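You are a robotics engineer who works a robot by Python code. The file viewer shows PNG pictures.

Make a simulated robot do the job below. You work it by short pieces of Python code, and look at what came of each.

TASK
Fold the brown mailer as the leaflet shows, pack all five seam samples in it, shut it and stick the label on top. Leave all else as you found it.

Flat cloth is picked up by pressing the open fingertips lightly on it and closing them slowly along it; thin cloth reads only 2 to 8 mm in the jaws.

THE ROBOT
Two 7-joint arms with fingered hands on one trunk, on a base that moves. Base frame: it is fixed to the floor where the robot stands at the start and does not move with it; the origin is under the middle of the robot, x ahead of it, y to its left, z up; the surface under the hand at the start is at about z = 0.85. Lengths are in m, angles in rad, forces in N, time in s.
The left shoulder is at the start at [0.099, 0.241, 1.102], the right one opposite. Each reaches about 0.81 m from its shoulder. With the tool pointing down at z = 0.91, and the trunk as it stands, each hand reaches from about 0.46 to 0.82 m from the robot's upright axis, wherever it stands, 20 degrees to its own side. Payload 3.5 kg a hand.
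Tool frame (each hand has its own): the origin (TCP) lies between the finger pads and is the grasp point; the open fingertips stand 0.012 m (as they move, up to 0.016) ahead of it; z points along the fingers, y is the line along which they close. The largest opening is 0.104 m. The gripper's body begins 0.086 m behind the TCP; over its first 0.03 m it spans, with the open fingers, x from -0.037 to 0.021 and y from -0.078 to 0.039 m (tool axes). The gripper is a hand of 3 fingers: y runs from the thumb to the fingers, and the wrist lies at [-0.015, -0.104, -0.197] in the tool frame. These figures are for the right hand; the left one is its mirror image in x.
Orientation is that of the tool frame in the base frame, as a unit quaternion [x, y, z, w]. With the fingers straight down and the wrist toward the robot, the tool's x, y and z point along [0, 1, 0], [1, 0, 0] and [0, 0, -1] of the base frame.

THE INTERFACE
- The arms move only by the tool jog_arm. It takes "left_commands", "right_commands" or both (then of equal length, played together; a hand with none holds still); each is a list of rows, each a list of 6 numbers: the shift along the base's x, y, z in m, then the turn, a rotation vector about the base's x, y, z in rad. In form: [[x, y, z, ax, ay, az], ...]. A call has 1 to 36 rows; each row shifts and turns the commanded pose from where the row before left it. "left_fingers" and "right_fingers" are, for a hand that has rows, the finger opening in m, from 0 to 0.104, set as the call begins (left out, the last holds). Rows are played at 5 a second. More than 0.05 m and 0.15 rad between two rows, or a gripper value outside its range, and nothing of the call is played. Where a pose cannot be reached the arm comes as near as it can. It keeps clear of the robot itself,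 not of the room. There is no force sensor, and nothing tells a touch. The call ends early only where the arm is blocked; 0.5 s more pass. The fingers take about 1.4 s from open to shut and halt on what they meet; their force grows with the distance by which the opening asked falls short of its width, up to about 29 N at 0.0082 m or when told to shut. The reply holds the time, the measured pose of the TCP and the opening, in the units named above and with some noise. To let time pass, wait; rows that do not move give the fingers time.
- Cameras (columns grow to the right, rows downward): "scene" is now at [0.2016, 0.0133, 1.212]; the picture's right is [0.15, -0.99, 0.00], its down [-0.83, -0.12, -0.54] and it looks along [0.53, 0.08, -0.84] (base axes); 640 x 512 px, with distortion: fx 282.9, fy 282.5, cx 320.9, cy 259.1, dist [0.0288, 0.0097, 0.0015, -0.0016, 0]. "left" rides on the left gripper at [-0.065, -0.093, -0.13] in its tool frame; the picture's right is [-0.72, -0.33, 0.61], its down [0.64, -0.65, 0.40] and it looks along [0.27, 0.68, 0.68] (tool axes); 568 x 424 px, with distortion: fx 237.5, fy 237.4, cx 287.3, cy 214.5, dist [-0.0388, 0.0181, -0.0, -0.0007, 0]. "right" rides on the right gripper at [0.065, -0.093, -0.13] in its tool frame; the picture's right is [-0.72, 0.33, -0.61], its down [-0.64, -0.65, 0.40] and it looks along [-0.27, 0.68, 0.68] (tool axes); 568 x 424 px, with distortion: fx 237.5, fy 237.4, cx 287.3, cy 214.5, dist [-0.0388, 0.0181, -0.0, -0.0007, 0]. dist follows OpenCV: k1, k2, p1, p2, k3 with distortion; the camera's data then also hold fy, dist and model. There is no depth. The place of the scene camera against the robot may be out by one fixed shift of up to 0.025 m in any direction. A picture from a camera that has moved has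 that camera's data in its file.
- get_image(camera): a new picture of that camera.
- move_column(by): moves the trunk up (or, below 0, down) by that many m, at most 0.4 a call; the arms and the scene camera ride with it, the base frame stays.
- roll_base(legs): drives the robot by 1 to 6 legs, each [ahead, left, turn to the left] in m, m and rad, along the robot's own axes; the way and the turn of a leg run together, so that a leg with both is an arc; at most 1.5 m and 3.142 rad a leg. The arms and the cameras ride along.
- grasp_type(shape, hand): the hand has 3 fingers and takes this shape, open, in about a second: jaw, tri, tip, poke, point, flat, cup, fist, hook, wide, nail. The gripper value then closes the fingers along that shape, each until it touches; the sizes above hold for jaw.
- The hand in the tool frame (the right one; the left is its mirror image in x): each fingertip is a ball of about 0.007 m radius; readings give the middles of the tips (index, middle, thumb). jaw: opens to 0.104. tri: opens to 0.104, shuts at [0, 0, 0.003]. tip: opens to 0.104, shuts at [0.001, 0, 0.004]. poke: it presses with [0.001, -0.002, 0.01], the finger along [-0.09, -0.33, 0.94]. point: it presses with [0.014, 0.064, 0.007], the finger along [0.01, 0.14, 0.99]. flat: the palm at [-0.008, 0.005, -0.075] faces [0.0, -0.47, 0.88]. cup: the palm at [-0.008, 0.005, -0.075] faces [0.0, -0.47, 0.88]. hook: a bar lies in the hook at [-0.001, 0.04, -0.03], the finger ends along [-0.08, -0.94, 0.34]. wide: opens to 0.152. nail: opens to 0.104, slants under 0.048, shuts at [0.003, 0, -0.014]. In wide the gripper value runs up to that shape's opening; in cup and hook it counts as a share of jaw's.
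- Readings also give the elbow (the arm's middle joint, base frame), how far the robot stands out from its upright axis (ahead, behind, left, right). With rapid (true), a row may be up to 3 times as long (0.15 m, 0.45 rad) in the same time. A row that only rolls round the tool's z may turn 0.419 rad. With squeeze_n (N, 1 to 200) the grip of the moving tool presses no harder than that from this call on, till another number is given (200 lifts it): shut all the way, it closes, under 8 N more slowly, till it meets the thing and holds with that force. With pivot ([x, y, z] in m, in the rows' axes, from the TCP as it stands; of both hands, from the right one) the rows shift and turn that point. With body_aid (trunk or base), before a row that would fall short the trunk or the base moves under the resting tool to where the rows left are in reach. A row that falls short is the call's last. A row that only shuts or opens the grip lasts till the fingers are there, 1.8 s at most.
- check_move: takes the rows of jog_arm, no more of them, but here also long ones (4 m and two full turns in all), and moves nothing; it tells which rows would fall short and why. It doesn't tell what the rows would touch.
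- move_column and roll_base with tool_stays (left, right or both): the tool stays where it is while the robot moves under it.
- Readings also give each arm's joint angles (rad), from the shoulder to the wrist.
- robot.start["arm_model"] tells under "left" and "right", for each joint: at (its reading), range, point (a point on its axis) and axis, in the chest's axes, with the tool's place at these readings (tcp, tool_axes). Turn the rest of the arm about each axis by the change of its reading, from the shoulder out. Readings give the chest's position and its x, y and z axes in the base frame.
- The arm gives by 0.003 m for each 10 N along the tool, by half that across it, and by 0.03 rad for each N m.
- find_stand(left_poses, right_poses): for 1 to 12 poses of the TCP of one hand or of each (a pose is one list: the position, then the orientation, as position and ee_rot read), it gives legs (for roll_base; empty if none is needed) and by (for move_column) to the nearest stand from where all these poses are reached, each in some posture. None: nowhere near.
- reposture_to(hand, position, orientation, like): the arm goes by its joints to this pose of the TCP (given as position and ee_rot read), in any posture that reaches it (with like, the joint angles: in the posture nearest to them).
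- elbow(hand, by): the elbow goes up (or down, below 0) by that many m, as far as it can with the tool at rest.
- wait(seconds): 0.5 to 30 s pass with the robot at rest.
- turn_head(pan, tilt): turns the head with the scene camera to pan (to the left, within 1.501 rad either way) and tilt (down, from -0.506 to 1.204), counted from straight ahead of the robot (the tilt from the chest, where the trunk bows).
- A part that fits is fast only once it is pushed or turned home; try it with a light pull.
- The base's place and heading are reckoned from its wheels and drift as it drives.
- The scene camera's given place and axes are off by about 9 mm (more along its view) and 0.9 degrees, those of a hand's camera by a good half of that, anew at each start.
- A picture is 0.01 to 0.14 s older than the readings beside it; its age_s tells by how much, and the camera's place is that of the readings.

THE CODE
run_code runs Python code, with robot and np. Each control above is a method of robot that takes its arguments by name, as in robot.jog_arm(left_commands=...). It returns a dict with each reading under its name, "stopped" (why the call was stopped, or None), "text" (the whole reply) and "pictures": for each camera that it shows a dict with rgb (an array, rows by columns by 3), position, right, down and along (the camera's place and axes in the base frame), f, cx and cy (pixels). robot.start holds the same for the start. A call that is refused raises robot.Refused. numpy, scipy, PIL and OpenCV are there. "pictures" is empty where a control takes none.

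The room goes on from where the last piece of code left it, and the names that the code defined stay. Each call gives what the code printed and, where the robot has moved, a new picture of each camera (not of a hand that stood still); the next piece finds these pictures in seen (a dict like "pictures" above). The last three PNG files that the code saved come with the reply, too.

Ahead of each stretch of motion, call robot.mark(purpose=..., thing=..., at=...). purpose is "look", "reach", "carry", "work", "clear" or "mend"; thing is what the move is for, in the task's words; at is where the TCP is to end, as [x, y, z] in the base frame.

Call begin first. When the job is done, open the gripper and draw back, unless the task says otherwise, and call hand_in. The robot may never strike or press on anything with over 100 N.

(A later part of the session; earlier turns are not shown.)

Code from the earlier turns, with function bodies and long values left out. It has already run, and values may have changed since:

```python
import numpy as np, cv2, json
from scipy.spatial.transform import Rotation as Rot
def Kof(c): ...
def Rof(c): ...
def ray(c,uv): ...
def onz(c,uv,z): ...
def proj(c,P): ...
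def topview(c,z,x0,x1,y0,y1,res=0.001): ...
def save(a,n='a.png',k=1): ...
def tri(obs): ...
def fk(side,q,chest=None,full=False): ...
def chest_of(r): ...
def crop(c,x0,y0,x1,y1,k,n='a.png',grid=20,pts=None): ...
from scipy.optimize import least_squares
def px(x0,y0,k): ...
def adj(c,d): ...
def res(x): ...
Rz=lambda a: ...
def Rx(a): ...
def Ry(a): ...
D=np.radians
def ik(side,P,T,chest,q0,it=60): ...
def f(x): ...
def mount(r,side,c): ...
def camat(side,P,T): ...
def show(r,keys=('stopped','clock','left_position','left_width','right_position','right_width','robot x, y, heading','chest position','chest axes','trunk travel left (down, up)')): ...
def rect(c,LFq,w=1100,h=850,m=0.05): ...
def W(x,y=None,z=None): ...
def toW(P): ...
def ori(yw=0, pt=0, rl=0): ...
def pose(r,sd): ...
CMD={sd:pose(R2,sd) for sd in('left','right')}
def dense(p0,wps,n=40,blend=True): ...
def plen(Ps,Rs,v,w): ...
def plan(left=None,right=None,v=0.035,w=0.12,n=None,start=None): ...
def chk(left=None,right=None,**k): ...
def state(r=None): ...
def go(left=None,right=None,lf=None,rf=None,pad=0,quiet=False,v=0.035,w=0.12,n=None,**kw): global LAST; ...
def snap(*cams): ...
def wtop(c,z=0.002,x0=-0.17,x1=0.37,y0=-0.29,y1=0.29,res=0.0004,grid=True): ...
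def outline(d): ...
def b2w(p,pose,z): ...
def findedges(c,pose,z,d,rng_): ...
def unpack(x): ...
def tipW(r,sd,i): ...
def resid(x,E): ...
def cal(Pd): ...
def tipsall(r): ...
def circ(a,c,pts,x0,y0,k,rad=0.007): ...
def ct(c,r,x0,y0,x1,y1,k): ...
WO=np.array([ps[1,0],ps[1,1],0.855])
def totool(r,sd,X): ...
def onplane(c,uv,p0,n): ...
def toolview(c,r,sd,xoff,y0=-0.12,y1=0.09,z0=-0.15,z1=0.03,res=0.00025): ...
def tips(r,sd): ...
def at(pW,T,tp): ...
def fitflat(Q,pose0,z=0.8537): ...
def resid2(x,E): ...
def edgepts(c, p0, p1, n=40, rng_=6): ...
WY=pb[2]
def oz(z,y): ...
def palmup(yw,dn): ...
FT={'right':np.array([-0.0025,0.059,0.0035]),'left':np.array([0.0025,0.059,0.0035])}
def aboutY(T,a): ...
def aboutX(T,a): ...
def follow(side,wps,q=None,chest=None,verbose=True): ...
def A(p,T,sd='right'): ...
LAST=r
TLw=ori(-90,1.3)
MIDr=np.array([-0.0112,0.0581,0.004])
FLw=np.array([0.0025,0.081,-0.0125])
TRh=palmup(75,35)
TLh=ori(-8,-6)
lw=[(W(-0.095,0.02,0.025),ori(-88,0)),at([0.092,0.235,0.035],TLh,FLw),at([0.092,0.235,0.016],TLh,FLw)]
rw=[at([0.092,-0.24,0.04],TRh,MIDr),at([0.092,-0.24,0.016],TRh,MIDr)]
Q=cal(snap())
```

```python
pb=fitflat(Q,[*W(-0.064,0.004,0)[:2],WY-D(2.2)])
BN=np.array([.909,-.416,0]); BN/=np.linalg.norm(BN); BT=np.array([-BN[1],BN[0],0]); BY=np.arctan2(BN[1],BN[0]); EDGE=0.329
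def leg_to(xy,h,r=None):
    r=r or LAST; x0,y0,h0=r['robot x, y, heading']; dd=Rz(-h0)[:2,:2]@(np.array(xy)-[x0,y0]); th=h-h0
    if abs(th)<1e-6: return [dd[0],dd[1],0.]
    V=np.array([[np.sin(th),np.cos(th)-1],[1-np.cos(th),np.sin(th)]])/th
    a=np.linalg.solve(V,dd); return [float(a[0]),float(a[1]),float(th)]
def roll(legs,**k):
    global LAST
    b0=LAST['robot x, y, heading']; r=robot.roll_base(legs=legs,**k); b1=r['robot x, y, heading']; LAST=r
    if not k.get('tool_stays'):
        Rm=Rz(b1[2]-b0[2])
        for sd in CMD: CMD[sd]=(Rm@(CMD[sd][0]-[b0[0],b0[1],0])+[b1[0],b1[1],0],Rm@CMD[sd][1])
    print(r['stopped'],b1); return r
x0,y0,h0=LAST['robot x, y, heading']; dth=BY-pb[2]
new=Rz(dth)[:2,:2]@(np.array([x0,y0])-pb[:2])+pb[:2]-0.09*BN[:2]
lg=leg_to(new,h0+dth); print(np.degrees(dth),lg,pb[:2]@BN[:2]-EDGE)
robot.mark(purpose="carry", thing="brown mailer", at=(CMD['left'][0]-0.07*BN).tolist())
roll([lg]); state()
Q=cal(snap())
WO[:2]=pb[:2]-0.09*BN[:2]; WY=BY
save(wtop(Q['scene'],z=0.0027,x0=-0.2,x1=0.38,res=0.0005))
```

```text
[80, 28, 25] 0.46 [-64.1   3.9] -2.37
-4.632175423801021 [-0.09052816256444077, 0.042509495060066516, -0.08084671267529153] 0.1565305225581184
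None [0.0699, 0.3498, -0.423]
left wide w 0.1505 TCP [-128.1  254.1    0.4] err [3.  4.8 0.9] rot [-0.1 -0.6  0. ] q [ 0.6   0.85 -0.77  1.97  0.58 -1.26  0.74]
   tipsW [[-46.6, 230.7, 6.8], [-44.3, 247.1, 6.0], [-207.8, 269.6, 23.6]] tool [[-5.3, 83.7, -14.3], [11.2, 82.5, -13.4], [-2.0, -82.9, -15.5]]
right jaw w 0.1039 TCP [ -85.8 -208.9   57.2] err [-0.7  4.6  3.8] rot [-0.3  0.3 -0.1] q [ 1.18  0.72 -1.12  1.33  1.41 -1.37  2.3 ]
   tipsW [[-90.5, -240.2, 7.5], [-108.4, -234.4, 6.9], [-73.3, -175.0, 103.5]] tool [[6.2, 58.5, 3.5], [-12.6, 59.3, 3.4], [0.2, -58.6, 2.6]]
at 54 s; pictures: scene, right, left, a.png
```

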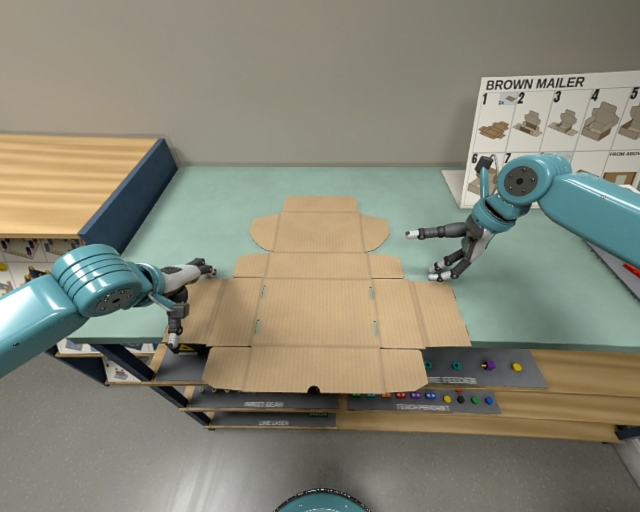

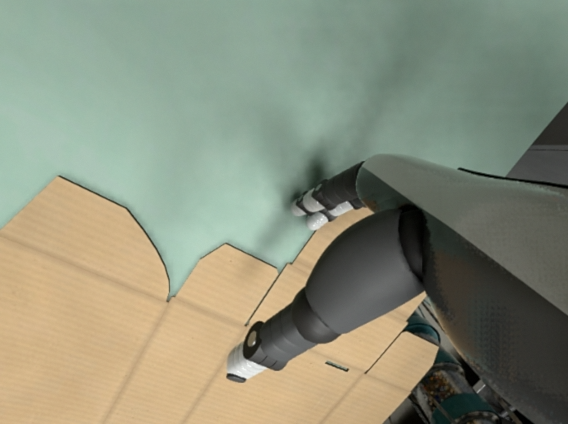

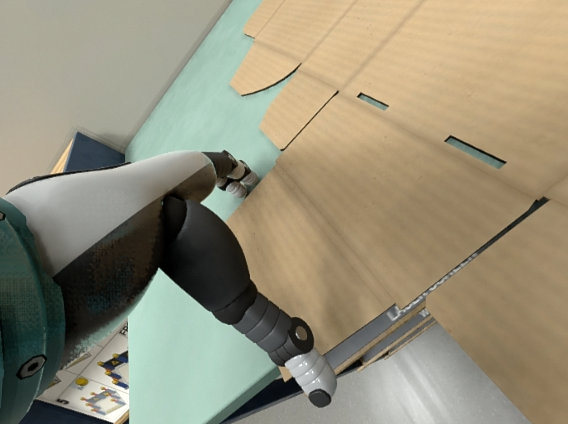

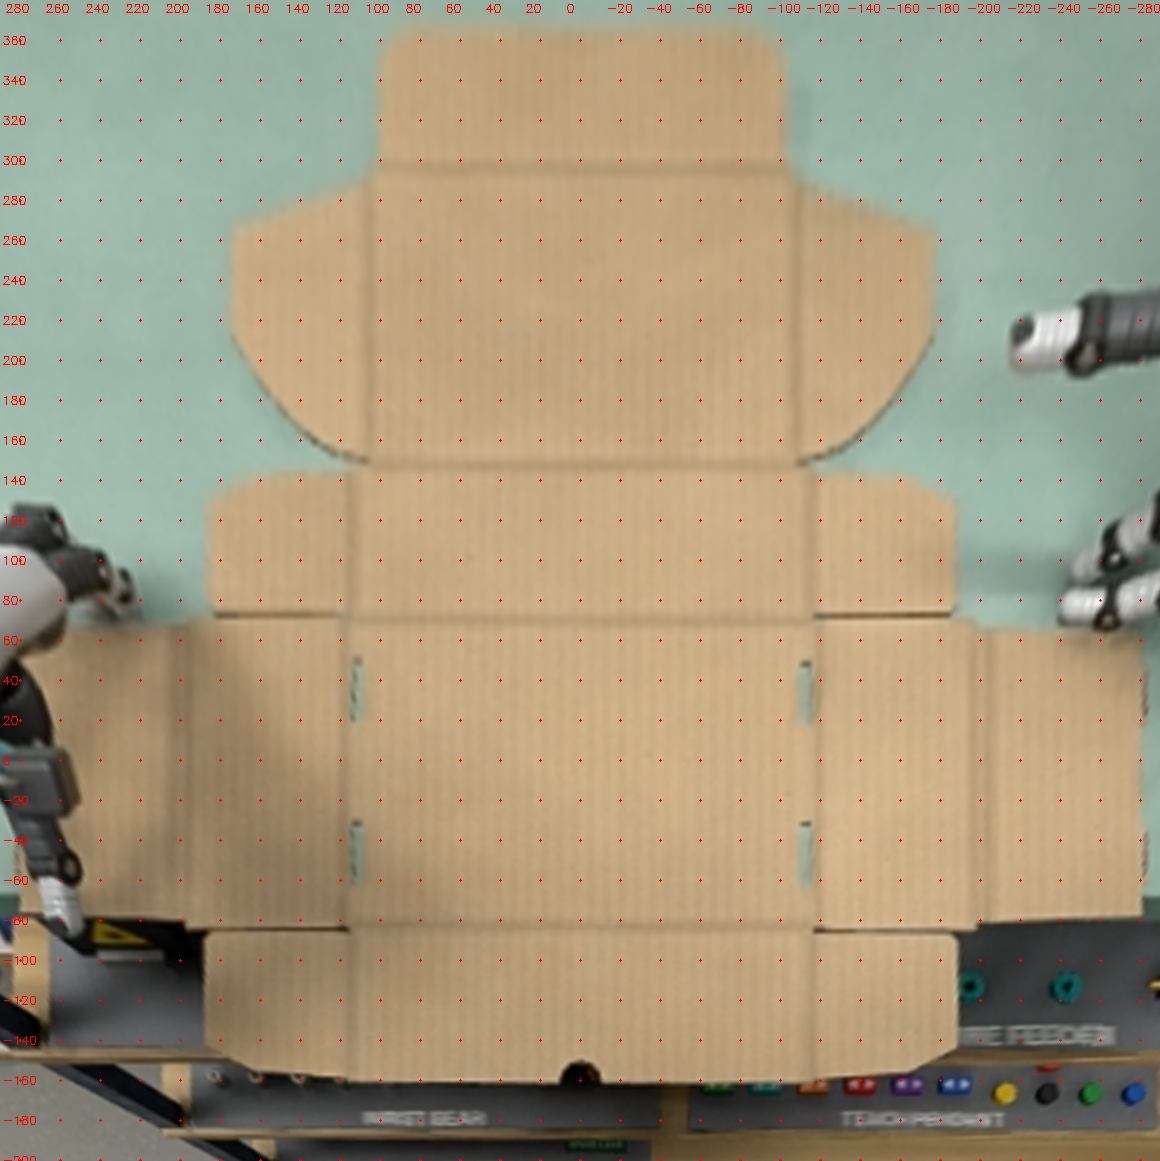

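```python
pb=fitflat(Q,[*W(-0.006,0,0)[:2],WY])
for k,c in Q.items():
    for ya,yb in((0.3,0.44),(-0.3,-0.55)):
        p=edgepts(c,W(-0.068,ya,0),W(-0.068,yb,0),30,6)
        if len(p)>3: print(k,len(p),np.median(toW(p),axis=0))
state()
```

```text
[53, 22, 18] 0.43 [-7.  -0.3] -0.02
scene 30 [-0.0651  0.368   0.0005]
scene 29 [-0.0678 -0.4208  0.0005]
left 7 [-0.0707  0.3126  0.0005]
right 7 [-0.0655 -0.3945  0.0005]
left wide w 0.1505 TCP [ -4.1 240.6   0.4] err [2.4 5.2 0.9] rot [ 0.  -0.6  0. ] q [ 0.6   0.85 -0.77  1.97  0.58 -1.26  0.74]
   tipsW [[79.7, 227.2, 6.8], [80.0, 243.8, 6.0], [-85.0, 246.2, 23.6]] tool [[-5.3, 83.7, -14.3], [11.2, 82.5, -13.4], [-2.0, -82.9, -15.5]]
right jaw w 0.1039 TCP [  94.5 -213.9   57.2] err [-1.3  4.5  3.8] rot [-0.4  0.3 -0.1] q [ 1.18  0.72 -1.12  1.33  1.41 -1.37  2.3 ]
   tipsW [[93.6, -245.5, 7.5], [75.1, -241.9, 6.9], [102.7, -178.7, 103.5]] tool [[6.2, 58.5, 3.5], [-12.6, 59.3, 3.4], [0.2, -58.6, 2.6]]
at 54 s; pictures: none, as the robot has not moved
```

```python
def mv(sd,dW): return (CMD[sd][0]+Rz(WY)@np.array(dW,float),CMD[sd][1])
robot.mark(purpose="carry", thing="brown mailer", at=mv('left',[-0.022,0,0])[0].tolist())
go(left=mv('left',[-0.022,0,0]),right=mv('right',[-0.016,0,0]),v=0.006)
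Q=cal(snap()); pb=fitflat(Q,[*W(-0.019,0,0)[:2],WY])
EX=W(-0.067,0,0); WO[:2]=pb[:2]; WY=pb[2]; EDGE=float(EX@BN); print('edge x',toW(EX))
def press_pose(sd,xy,zc,half,roll=25,yawd=0):
    # thumb and index tips on a line across the box, hand leaning toward the robot
    sg=1 if sd=='left' else -1
    ti=np.array([-0.0062*sg,half,0.0037]); th=np.array([0.0,-half,0.0035])
    T=oz([np.sin(D(roll)),0,-np.cos(D(roll))],[0,-sg,0]); v=T@(ti-th); v/=np.linalg.norm(v)
    want=Rz(WY+D(yawd))@np.array([0,-sg,0.]); ax=np.cross(v,want); T=Rot.from_rotvec(ax/np.linalg.norm(ax)*np.arcsin(np.linalg.norm(ax))).as_matrix()@T
    return at([xy[0],xy[1],zc],T,(ti+th)/2)
TS=palmup(60,12)
lw=[mv('left',[0.0,0,0.04]),press_pose('left',(-0.071,0.045),0.05,0.037)]
rw=[mv('right',[0.008,0,0.015]),at([0.185,-0.205,0.018],TS,FT['right'])]
chk(left=lw+[press_pose('left',(-0.071,0.045),0.002,0.037)],right=rw+[at([0.225,-0.135,0.016],TS,FT['right'])],v=0.05)
```

```text
left wide w 0.1514 TCP [-25.9 240.    0.9] err [2.5 4.6 1.4] rot [-0.1 -0.7 -0. ] q [ 0.55  0.9  -0.76  2.06  0.56 -1.27  0.78]
   tipsW [[56.0, 226.3, 7.3], [58.1, 242.3, 5.6], [-106.9, 245.8, 24.0]] tool [[-5.8, 81.9, -14.0], [10.3, 82.6, -12.4], [-2.0, -82.9, -15.5]]
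right jaw w 0.1033 TCP [  79.7 -214.3   57.5] err [-0.   4.   4.1] rot [-0.5 -0.  -0.1] q [ 1.16  0.76 -1.12  1.43  1.4  -1.36  2.35]
   tipsW [[80.0, -245.8, 9.2], [62.6, -242.1, 6.1], [87.7, -179.1, 103.7]] tool [[7.0, 57.1, 3.1], [-10.8, 59.8, 4.7], [0.2, -58.6, 2.6]]
[51, 21, 19] 0.49 [-16.8  -0.9] 0.47
edge x [-0.0502  0.0013  0.    ]
every row is in reach
left fingertips at the last pose, as now bent (base frame): [[0.414, 0.171, 0.873], [0.429, 0.165, 0.879], [0.475, 0.325, 0.868]]
right fingertips at the last pose, as now bent (base frame): [[0.65, -0.047, 0.871], [0.64, -0.033, 0.868], [0.666, -0.029, 0.985]]
at 55 s; pictures: scene, right, left
```

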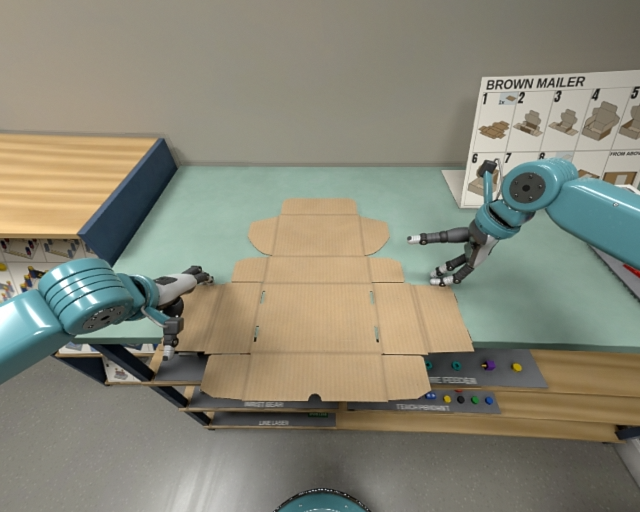

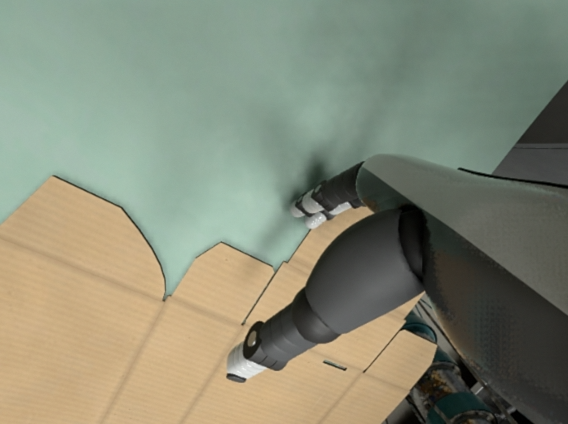

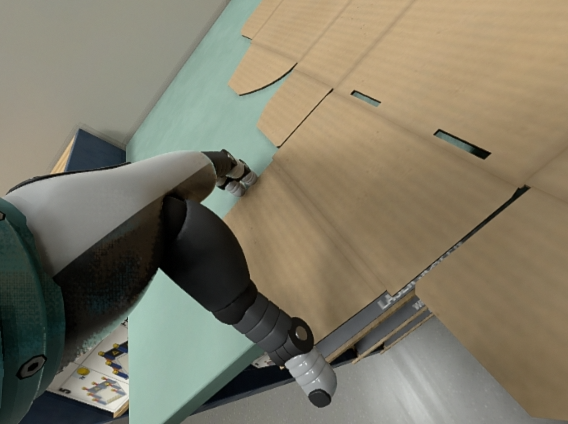

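```python
def sync(*sds,g=0.8):
    for sd in sds or('left','right'):
        P,T=pose(LAST,sd); CMD[sd]=(CMD[sd][0]+g*(P-CMD[sd][0]),Rot.from_rotvec(g*Rot.from_matrix(T@CMD[sd][1].T).as_rotvec()).as_matrix()@CMD[sd][1])
robot.mark(purpose="reach", thing="brown mailer's floor and back wall", at=press_pose('left',(-0.071,0.045),0.02,0.037)[0].tolist())
go(left=mv('left',[0.006,0,0.04]),right=mv('right',[0.02,0,0.02]),v=0.03); sync()
go(left=[press_pose('left',(-0.071,0.055),0.05,0.037),press_pose('left',(-0.071,0.045),0.02,0.037)],right=[at([0.185,-0.205,0.018],TS,FT['right'])],lf=0.06,v=0.04,w=0.14)
```

```text
left wide w 0.1514 TCP [ -1.9 239.7  41.1] err [1.8 3.3 1.6] rot [ 0.  -0.6  0.1] q [ 0.62  0.91 -0.72  2.1   0.64 -1.37  0.77]
   tipsW [[80.0, 225.6, 47.3], [82.2, 241.5, 45.7], [-82.7, 245.9, 64.3]] tool [[-5.8, 81.9, -14.0], [10.3, 82.6, -12.4], [-2.0, -82.9, -15.5]]
right jaw w 0.1032 TCP [ 114.6 -215.2   75.6] err [-0.1  3.   2.2] rot [-0.4  0.3 -0.2] q [ 1.21  0.71 -1.1   1.33  1.42 -1.41  2.31]
   tipsW [[114.3, -246.5, 27.2], [94.7, -244.0, 24.0], [123.2, -180.1, 121.8]] tool [[7.0, 57.1, 3.1], [-12.7, 61.0, 3.4], [0.2, -58.6, 2.6]]
left wide w 0.0613 TCP [-69.6  47.3  23.9] err [ 0.1  2.1 -0.7] rot [-0.1 -0.2 -0.1] q [ 0.74  0.73 -1.17  2.22  0.61 -0.96 -0.28]
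   tipsW [[-70.9, 9.7, 19.2], [-55.4, 12.0, 26.2], [-71.4, 85.3, 19.5]] tool [[-6.2, 37.2, 3.9], [10.9, 36.3, 4.2], [-0.3, -38.1, 3.0]]
right jaw w 0.1033 TCP [ 190.3 -197.6   77.4] err [-1.3  1.   1. ] rot [-0.3 -0.2 -0.1] q [ 1.07  0.62 -0.92  1.12  1.53 -1.05  2.28]
   tipsW [[192.1, -209.1, 21.0], [177.5, -199.6, 18.5], [197.7, -184.7, 134.1]] tool [[7.0, 57.1, 3.1], [-10.4, 59.2, 4.5], [0.2, -58.6, 2.6]]
at 59 s; pictures: scene, right, left
```

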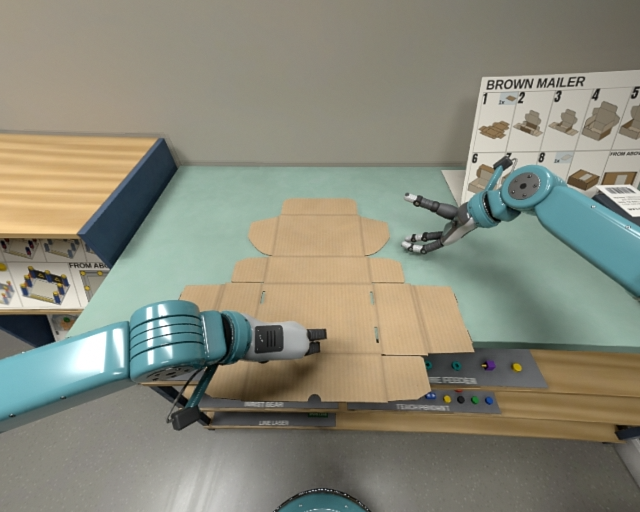

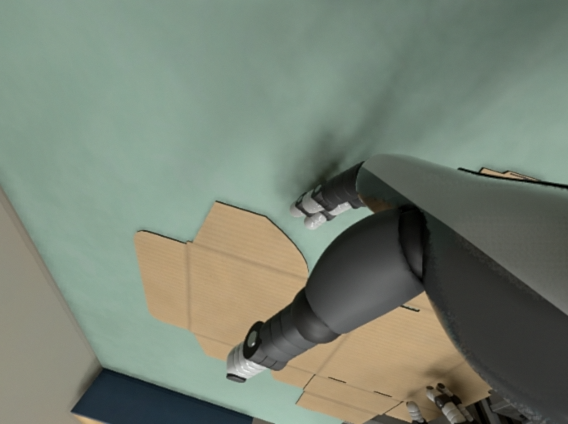

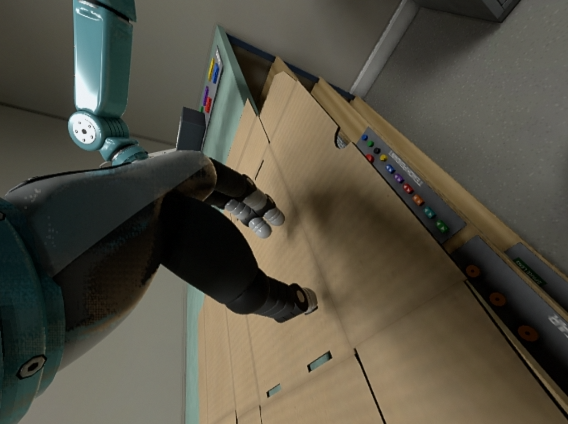

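```python
robot.mark(purpose="work", thing="brown mailer's floor", at=press_pose('left',(-0.070,0.045),0.003,0.037)[0].tolist())
go(left=press_pose('left',(-0.070,0.045),0.003,0.037),v=0.003)
Q=cal(snap())
save(Q['right']['rgb'],'a.png',2.5)
```

```text
left wide w 0.0585 TCP [-69.1  45.9   9.6] err [-0.4  0.7  2. ] rot [-0.5 -0.2 -0.1] q [ 0.72  0.72 -1.18  2.17  0.59 -0.92 -0.3 ]
   tipsW [[-70.3, 8.3, 5.2], [-54.9, 10.6, 12.1], [-70.8, 83.7, 5.5]] tool [[-6.2, 37.2, 3.9], [10.9, 36.3, 4.2], [0.0, -38.0, 2.6]]
right jaw w 0.1033 TCP [ 190.7 -197.8   77. ] err [-0.9  0.8  0.6] rot [-0.4 -0.1 -0. ] q [ 1.07  0.62 -0.92  1.12  1.54 -1.05  2.28]
   tipsW [[192.4, -209.3, 20.6], [177.8, -199.8, 18.2], [198.1, -184.8, 133.7]] tool [[7.0, 57.1, 3.1], [-10.4, 59.2, 4.5], [0.2, -58.6, 2.6]]
at 61 s; pictures: scene, left, a.png
```

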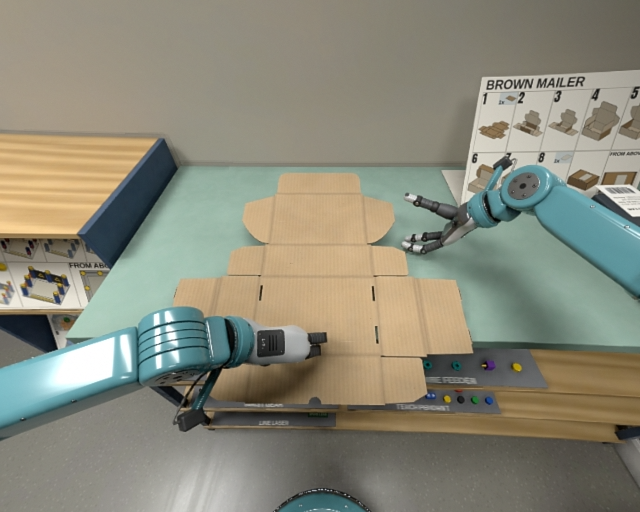

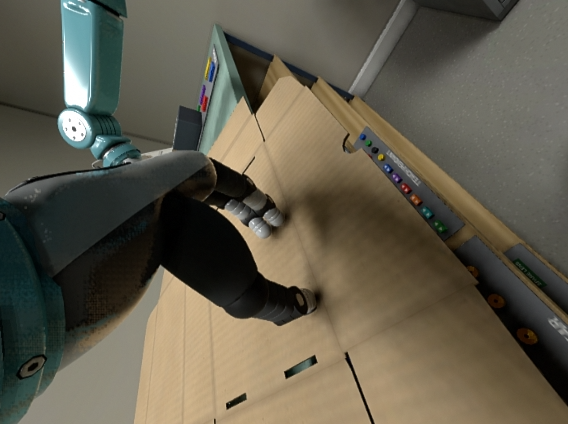

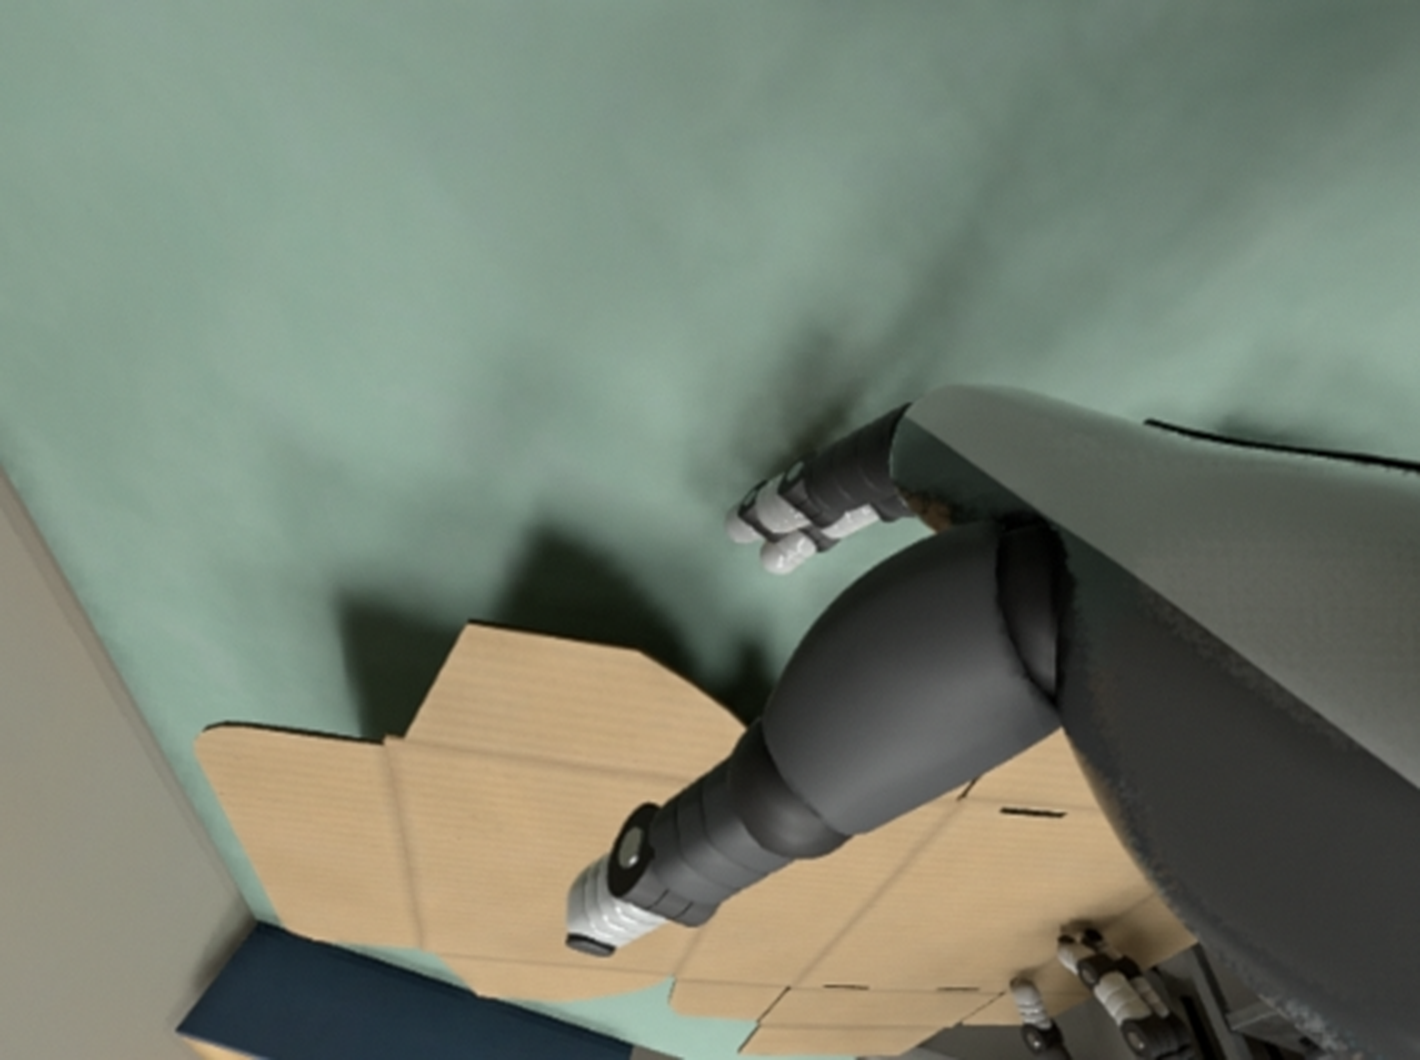

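```python
PAN={}
def addp(n,par,hp,ax,poly): PAN[n]=dict(par=par,hp=np.array([*hp,0])/1000,ax=np.array([*ax,0.]),poly=np.array(poly,float)/1000)
addp('base',None,(0,0),(0,0),[(-76,-116.5),(76,-116.5),(76,116.5),(-76,116.5)])
nt=[(-153+10*np.cos(t),10.7*np.sin(t)) for t in np.linspace(-np.pi/2,np.pi/2,7)]
addp('front','base',(-76,0),(0,1),[(-76,-113),(-153,-113)]+nt+[(-153,113),(-76,113)])
addp('back','base',(76,0),(0,-1),[(76,-113),(153,-113),(153,113),(76,113)])
addp('lid','back',(153,0),(0,-1),[(153,-106),(301,-106),(301,106),(153,106)])
addp('tuck','lid',(301,0),(0,-1),[(301,-102),(355,-102),(366,-97),(372,-85),(372,85),(366,97),(355,102),(301,102)])
for S_,g in(('L',1),('R',-1)):
    addp('earF'+S_,'front',(0,113*g),(g,0),[(-78.5,113*g),(-78.5,183*g),(-82,186.5*g),(-135,186.5*g),(-148.5,160*g),(-151,113*g)])
    addp('earB'+S_,'back',(0,113*g),(g,0),[(78.5,113*g),(78.5,183*g),(82,186.5*g),(135,186.5*g),(148.5,160*g),(151,113*g)])
    addp('wing'+S_,'lid',(0,106*g),(g,0),[(155,106*g),(160,121*g),(169,136*g),(181,149*g),(197,162*g),(216,174.7*g),(271,174.7*g),(294,106*g)])
    addp('side'+S_,'base',(0,116.5*g),(g,0),[(-77,116.5*g),(-77,195*g),(77,195*g),(77,116.5*g)])
    addp('strip'+S_,'side'+S_,(0,195*g),(g,0),[(-73,195*g),(-73,203*g),(73,203*g),(73,195*g)])
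    addp('inner'+S_,'strip'+S_,(0,203*g),(g,0),[(-73,203*g),(-70,278*g),(70,278*g),(73,203*g)])
BX={n:0. for n in PAN if n!='base'}; BX.update(x=0.,y=0.,z=0.,yaw=0.,pitch=0.,roll=0.)
def frames(B):
    R0=Rz(D(B['yaw']))@Ry(D(-B['pitch']))@Rx(D(B['roll'])); F={'base':(R0,np.array([B['x'],B['y'],B['z']+2.2])/1000)}
    for n in ('front','back','lid','tuck')+tuple(a+b for b in 'LR' for a in('earF','earB','wing','side','strip','inner')):
        p=PAN[n]; Rp,tp=F[p['par']]; Rh=Rot.from_rotvec(p['ax']*D(B[n])).as_matrix(); F[n]=(Rp@Rh,tp+Rp@(p['hp']-Rh@p['hp']))
    return F
def bp(B,n,x,y,h=0,F=None):
    R_,t_=(F or frames(B))[n]; return R_@(np.array([x,y,h])/1000)+t_
def overlay(c,B,box=None,k=2.5,pan=None):
    x0,y0,x1,y1=box or (0,0,c['rgb'].shape[1],c['rgb'].shape[0]); a=crop(c,x0,y0,x1,y1,k,None); F=frames(B)
    for n,p in PAN.items():
        if pan and n not in pan: continue
        pl=np.r_[p['poly'],p['poly'][:1]]; pts=np.vstack([pl[i]+np.linspace(0,1,8)[:,None]*(pl[i+1]-pl[i]) for i in range(len(pl)-1)])
        uv=proj(c,W(np.c_[pts,np.zeros(len(pts))]@F[n][0].T+F[n][1]))
        for i in range(len(uv)-1):
            if uv[i:i+2].min()>-500 and uv[i:i+2].max()<1500: cv2.line(a,tuple(((uv[i]-[x0,y0]+.5)*k).astype(int).tolist()),tuple(((uv[i+1]-[x0,y0]+.5)*k).astype(int).tolist()),(0,0,255),1,cv2.LINE_AA)
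    return a
def fitbox(B,picks,free,prior=30):
    def f(v):
        B2=dict(B); B2.update(zip(free,v)); F=frames(B2)
        return np.r_[np.concatenate([proj(c,W(bp(B2,n,x,y,0,F)))[0]-uv for c,n,x,y,uv in picks]),(v-v0)/prior]
    v0=np.array([B[k] for k in free],float); so=least_squares(f,v0); B2=dict(B); B2.update(zip(free,so.x))
    print({k:round(float(B2[k]),1) for k in free},'res',so.fun[:2*len(picks)].reshape(-1,2).round(1).tolist()); return B2
cr=Q['right']; cs=Q['scene']
pk=[(cr,'wingR',271,-174.7,(469/2.5-.5,623/2.5-.5)),(cr,'wingR',216,-174.7,(640/2.5-.5,651/2.5-.5)),(cr,'lid',301,-106,(386/2.5-.5,738/2.5-.5)),(cr,'base',40,-110,(1033/2.5-.5,812/2.5-.5)),
    (cs,'base',40,-110,(373,293)),(cs,'base',40,110,(261.5,292)),(cs,'innerR',70,-278,(457,279.5)),(cs,'innerR',-70,-278,(473.5,352.5)),(cs,'wingR',271,-174.7,(393.5,204.5)),(cs,'wingL',271,174.7,(245.5,202.5))]
B=fitbox(BX,pk,['x','y','z','yaw','pitch','back','lid'])
print(bp(B,'wingR',216,-174.7),bp(B,'earBR',135,-186),bp(B,'back',153,-113))
save(np.vstack([overlay(cs,B,(120,140,520,420),3.55),overlay(cr,B,(0,140,568,424),2.5)]))
```

```text
{'x': -2.6, 'y': -1.9, 'z': 12.2, 'yaw': -0.2, 'pitch': 12.4, 'back': 1.7, 'lid': -3.8} res [[-1.6, -1.1], [2.2, 0.3], [0.2, 0.1], [1.2, 0.1], [-0.4, -0.3], [0.8, 0.2], [-2.1, -0.0], [-0.9, -1.0], [-1.3, -1.7], [0.5, 0.1]]
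[ 0.2075 -0.1775  0.0607] [ 0.128  -0.1884  0.0451] [ 0.1458 -0.1155  0.0494]
at 61 s; pictures: a.png
```

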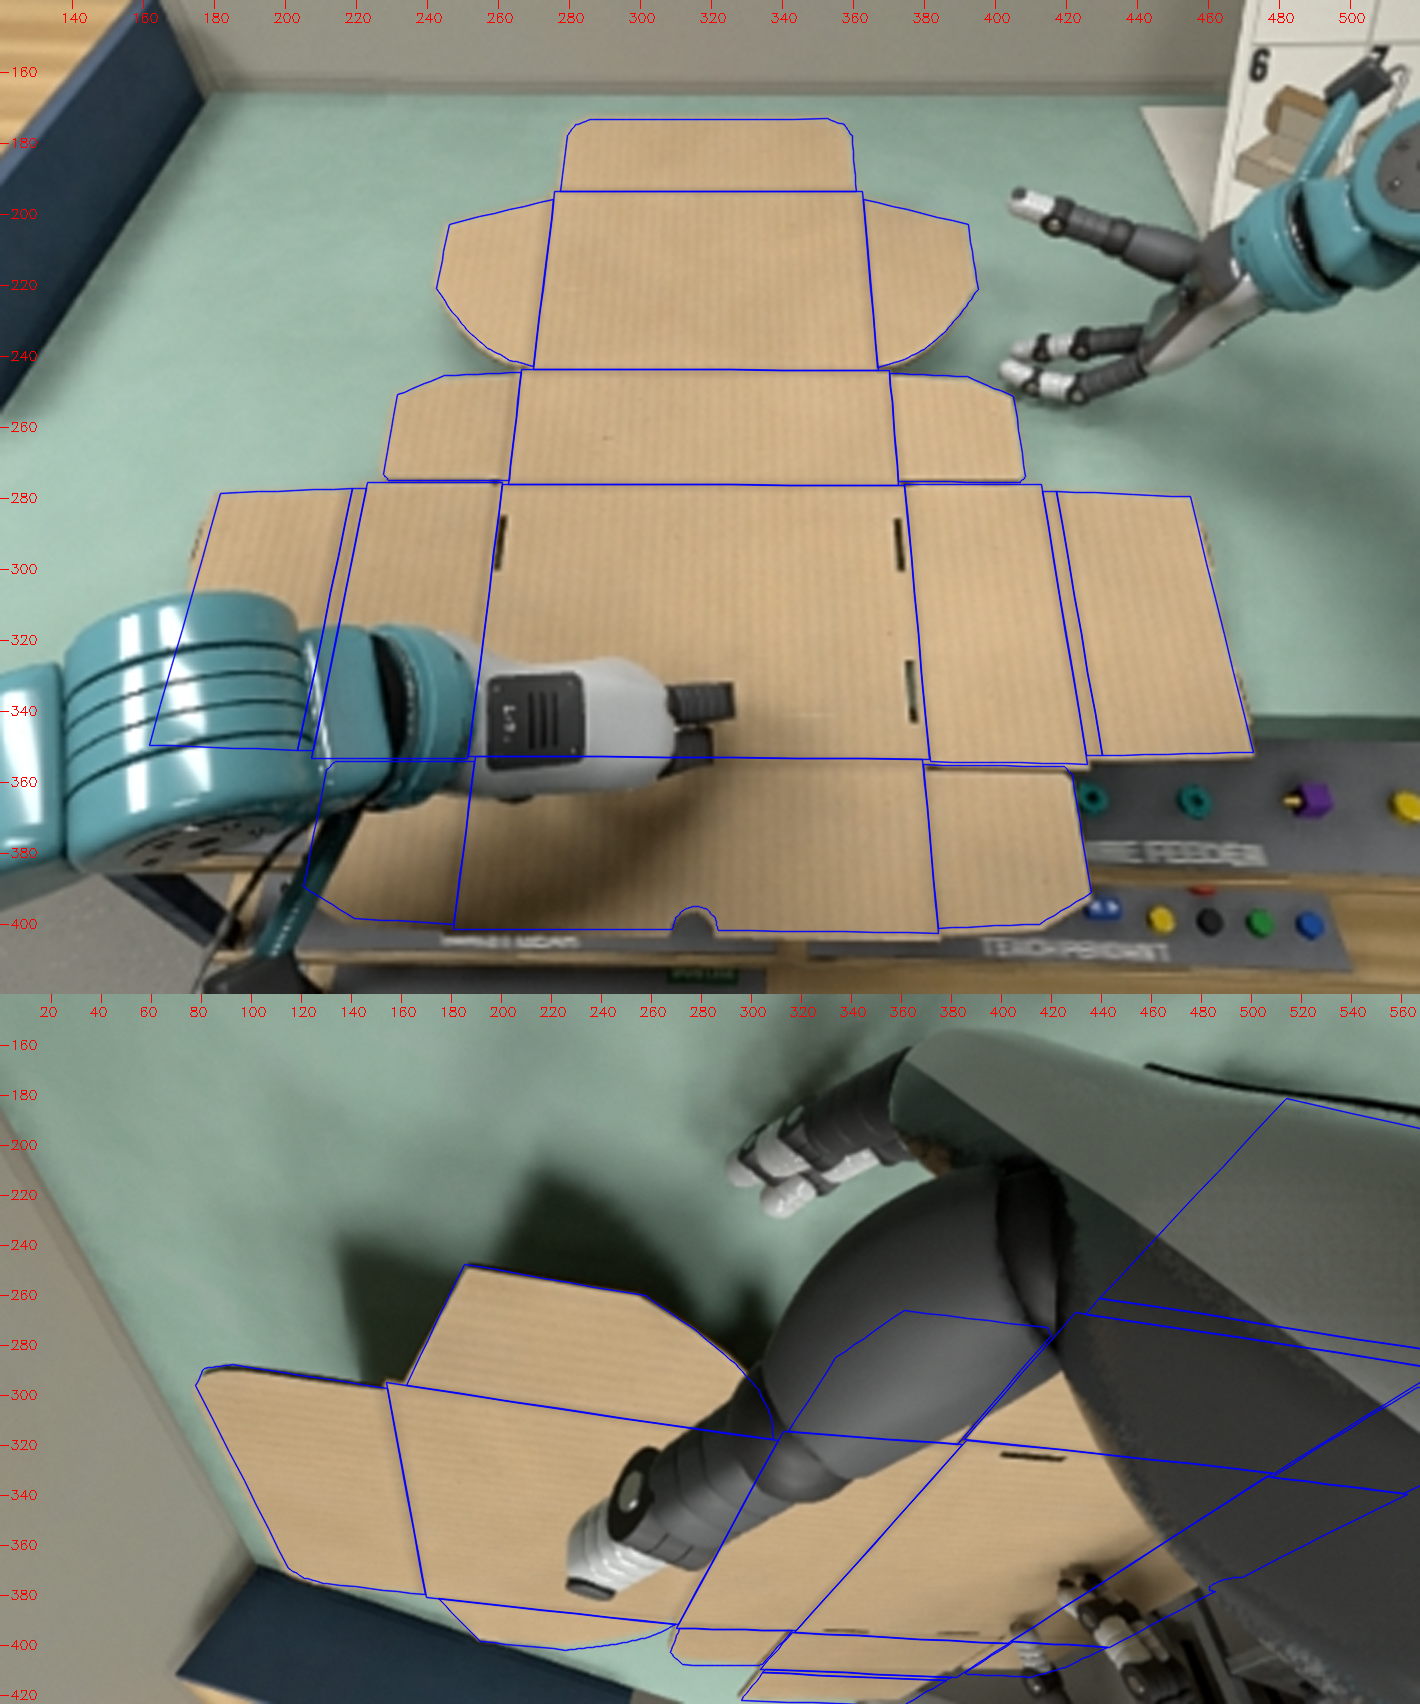

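```python
save(np.hstack([toolview(Q['scene'],LAST,'right',-0.022,y0=-0.17,y1=0.09,z0=-0.26,z1=0.03,res=0.0003),toolview(Q['scene'],LAST,'right',-0.005,y0=-0.17,y1=0.09,z0=-0.26,z1=0.03,res=0.0003)]),'a.png')
P,T=pose(LAST,'right'); print(totool(LAST,'right',Q['scene']['position']))
```

```text
[-0.5005 -0.3916 -0.1672]
at 61 s; pictures: a.png
```

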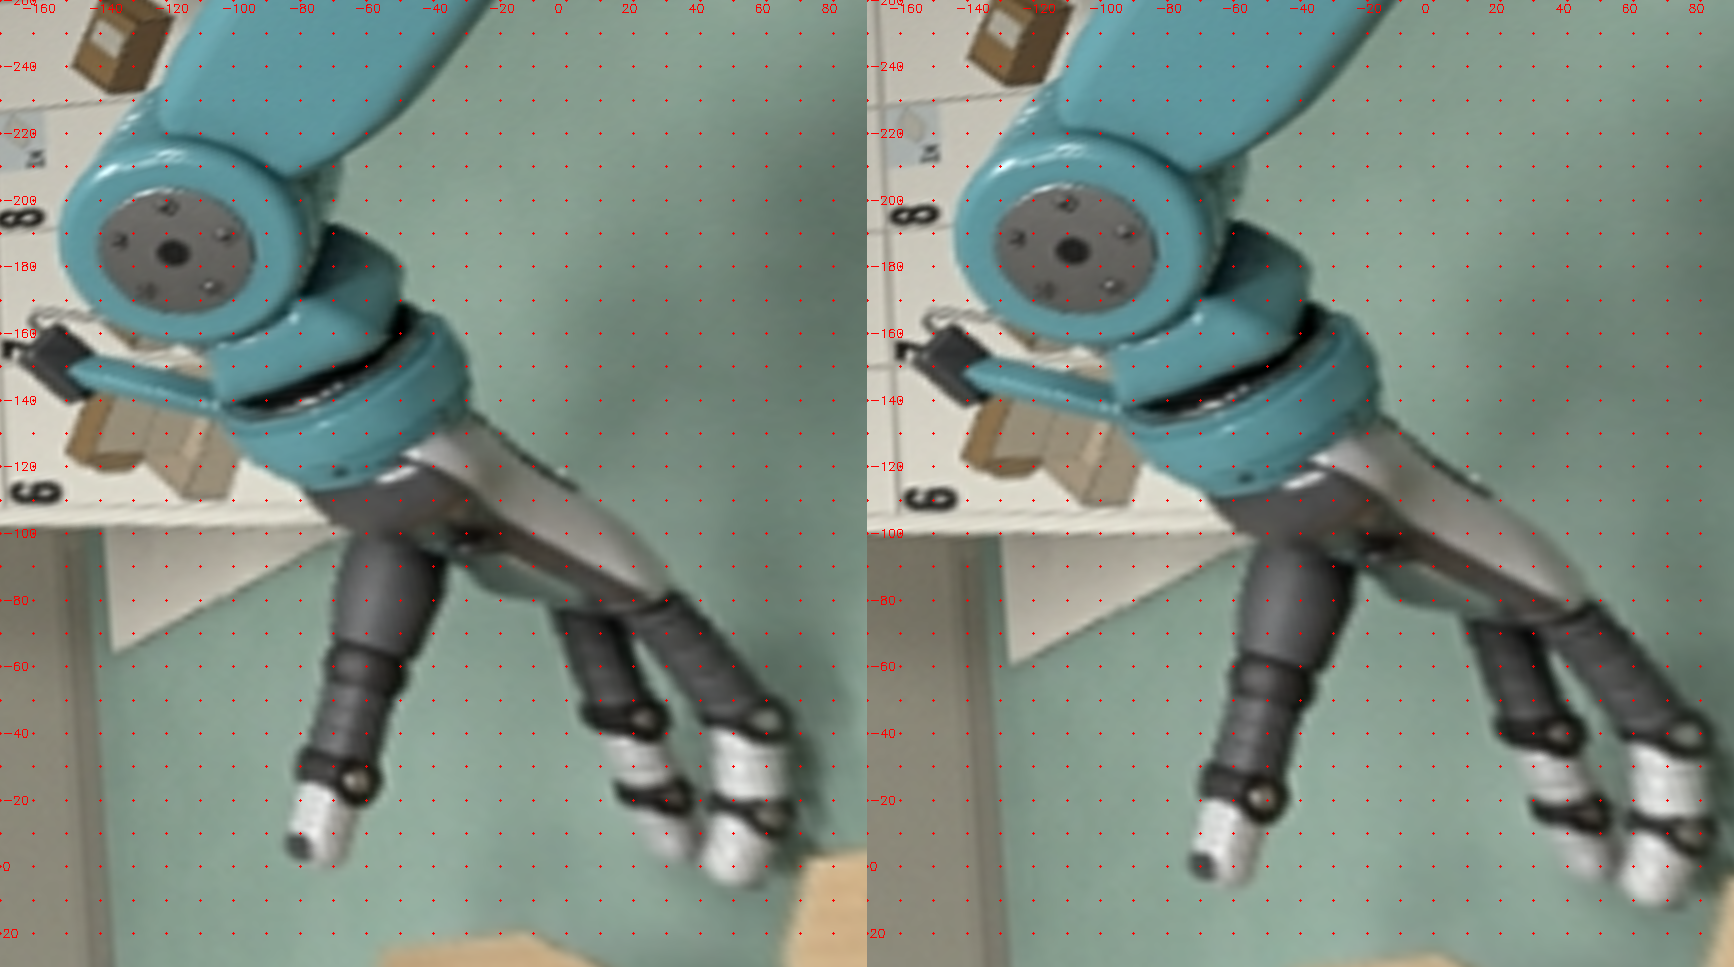

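```python
from matplotlib.path import Path as MPath
def hand_spheres(sd,op=0.104):
    u=np.clip(op/0.104,0,1.5); ty=7+op*500; out=[]
    def chain(nm,pts,rs):
        for i in range(len(pts)-1):
            a,b=np.array(pts[i],float),np.array(pts[i+1],float); n=max(1,int(np.linalg.norm(b-a)/8))
            for t in np.arange(n)/n: out.append((nm+str(i),a+t*(b-a),rs[i]+t*(rs[i+1]-rs[i])))
    for nm,xt,xm,M,l1,l2,l3 in(('idx',6,9,(27,-78),46,25,16),('mid',-11,-19,(25,-81),50,27,17)):
        sl=D(30-25*u); tip=np.array([ty,3.5-max(0,u-1)*33]); dip=tip+l3*np.array([np.sin(sl),-np.cos(sl)]); M=np.array(M,float); v=dip-M; dd=min(np.linalg.norm(v),l1+l2-0.1); v/=np.linalg.norm(v)
        a=(l1*l1-l2*l2+dd*dd)/(2*dd); pip=M+a*v+np.sqrt(max(0,l1*l1-a*a))*np.array([v[1],-v[0]])
        out.append((nm+'T',np.array([xt,*tip]),7)); chain(nm,[(xt,*tip),(xt+.2*(xm-xt),*dip),(xt+.5*(xm-xt),*pip),(xm,*M)],[7,8,9.5,10])
    sh=np.array([(0,-7,3),(0,-15,-14),(0,-28,-48),(0,-24,-85)],float); opn=np.array([(0,-59,2),(0,-57,-22),(0,-48,-55),(0,-35,-92)],float); th=sh+u*(opn-sh)
    out.append(('thT',th[0],7.5)); chain('th',th,[7.5,9,12,16])
    for xx in(-24,-8,8): chain('palm',[(xx,24,-82),(xx,-15,-102),(xx,-50,-122)],[13,14,18])
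    ax=np.array([0,.6,.8]); e2=np.array([0,.8,-.6]); c0=np.array([-15,-60,-136.])
    for t in np.linspace(0,6.283,12,endpoint=False): out.append(('flange',c0+30*(np.cos(t)*np.array([1,0,0])+np.sin(t)*e2),12))
    out.append(('wrist',np.array([-15,-80,-165.]),35)); out.append(('wrist',np.array([-15,-104,-197.]),50))
    out.append(('cam',np.array([68,-100,-138.]),20)); chain('brk',[(62,-98,-138),(15,-72,-138)],[8,8])
    Cn=np.array([o[1] for o in out])/1000
    if sd=='left': Cn[:,0]*=-1
    return [o[0] for o in out],Cn,np.array([o[2] for o in out])/1000
def pandist(Pw,B,F=None):
    F=F or frames(B); out={}
    for n,p in PAN.items():
        R_,t_=F[n]; Lc=(Pw-t_)@R_; pl=p['poly']; a=pl; b=np.roll(pl,-1,0); ab=b-a
        t=np.clip(((Lc[:,None,:2]-a)*ab).sum(2)/(ab*ab).sum(1),0,1); de=np.linalg.norm(Lc[:,None,:2]-a-t[...,None]*ab,axis=2).min(1)
        de[MPath(pl).contains_points(Lc[:,:2])]=0; out[n]=np.hypot(de,np.clip(abs(Lc[:,2]+0.001)-0.001,0,None))
    ex=toW(BN*EDGE+BT*(WO@BT))[0]; out['bench']=np.hypot(np.clip(ex-Pw[:,0],0,None),np.clip(Pw[:,2],0,None)+np.clip(-0.03-Pw[:,2],0,None))
    return out
def clear(sd,ps,B,op=0.104,lim=0.006,other=None,ret=False):
    nm,Cn,rs=hand_spheres(sd,op); Pw=toW(ps[0]+Cn@ps[1].T); dd=pandist(Pw,B); o=[]
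    if other is not None:
        n2,C2,r2=hand_spheres('left' if sd=='right' else 'right',other[1]); P2_=toW(other[0][0]+C2@other[0][1].T)
        dd['other']=(np.linalg.norm(Pw[:,None]-P2_,axis=2)-r2).min(1)-0.01
    for n,v in dd.items():
        v=v-rs; i=np.argmin(v)
        if v[i]<lim: o.append((n,nm[i],round(v[i]*1000,1)))
    if ret: return {n:(v-rs) for n,v in dd.items()},nm
    return o
def setB(B,**k): B2=dict(B); B2.update(k); return B2
B0=setB(BX,x=-2,y=-1.5)
def backpose(th,rho,yy,yw,hand_th,up=10,off=0.0095):
    t=D(th); rad=np.array([np.cos(t),0,np.sin(t)]); nn=np.array([-np.sin(t),0,np.cos(t)])
    return at(np.array([0.076+B0['x']/1000,yy,0.002])+rho*rad-off*nn,aboutY(palmup(yw,-up),-hand_th),FT['right'])
tab=[(18,.118,-.098,70,8,10),(30,.112,-.096,76,24,10),(45,.105,-.094,83,42,10),(60,.10,-.092,90,57,10),(75,.098,-.092,92,68,12),(90,.098,-.092,95,76,14),(105,.098,-.092,98,82,18),(115,.098,-.092,100,86,20)]
hold=press_pose('left',(0.025,0.045),0.005,0.037,roll=30)
for t in tab: print(t,clear('right',backpose(*t),setB(B0,back=t[0]),other=(hold,0.06)),clear('left',hold,setB(B0,back=t[0]),0.06)[1:])
ins=at([0.194,-0.098,0.028],aboutY(palmup(70,-8),-4),FT['right'])
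pre=at([0.18,-0.17,0.025],palmup(66,0),FT['right'])
print(clear('right',pre,B),clear('right',ins,B))
follow('right',[pre,ins]+[backpose(*t) for t in tab])
chk(right=[pre,ins]+[backpose(*t) for t in tab],v=0.05,w=0.14)
chk(left=[press_pose('left',(-0.06,0.045),0.03,0.037),hold])
```

```text
Traceback (most recent call last):
  File "code44", line 2, in <module>
    from matplotlib.path import Path as MPath
ModuleNotFoundError: No module named 'matplotlib'
at 61 s; pictures: none, as the robot has not moved
```

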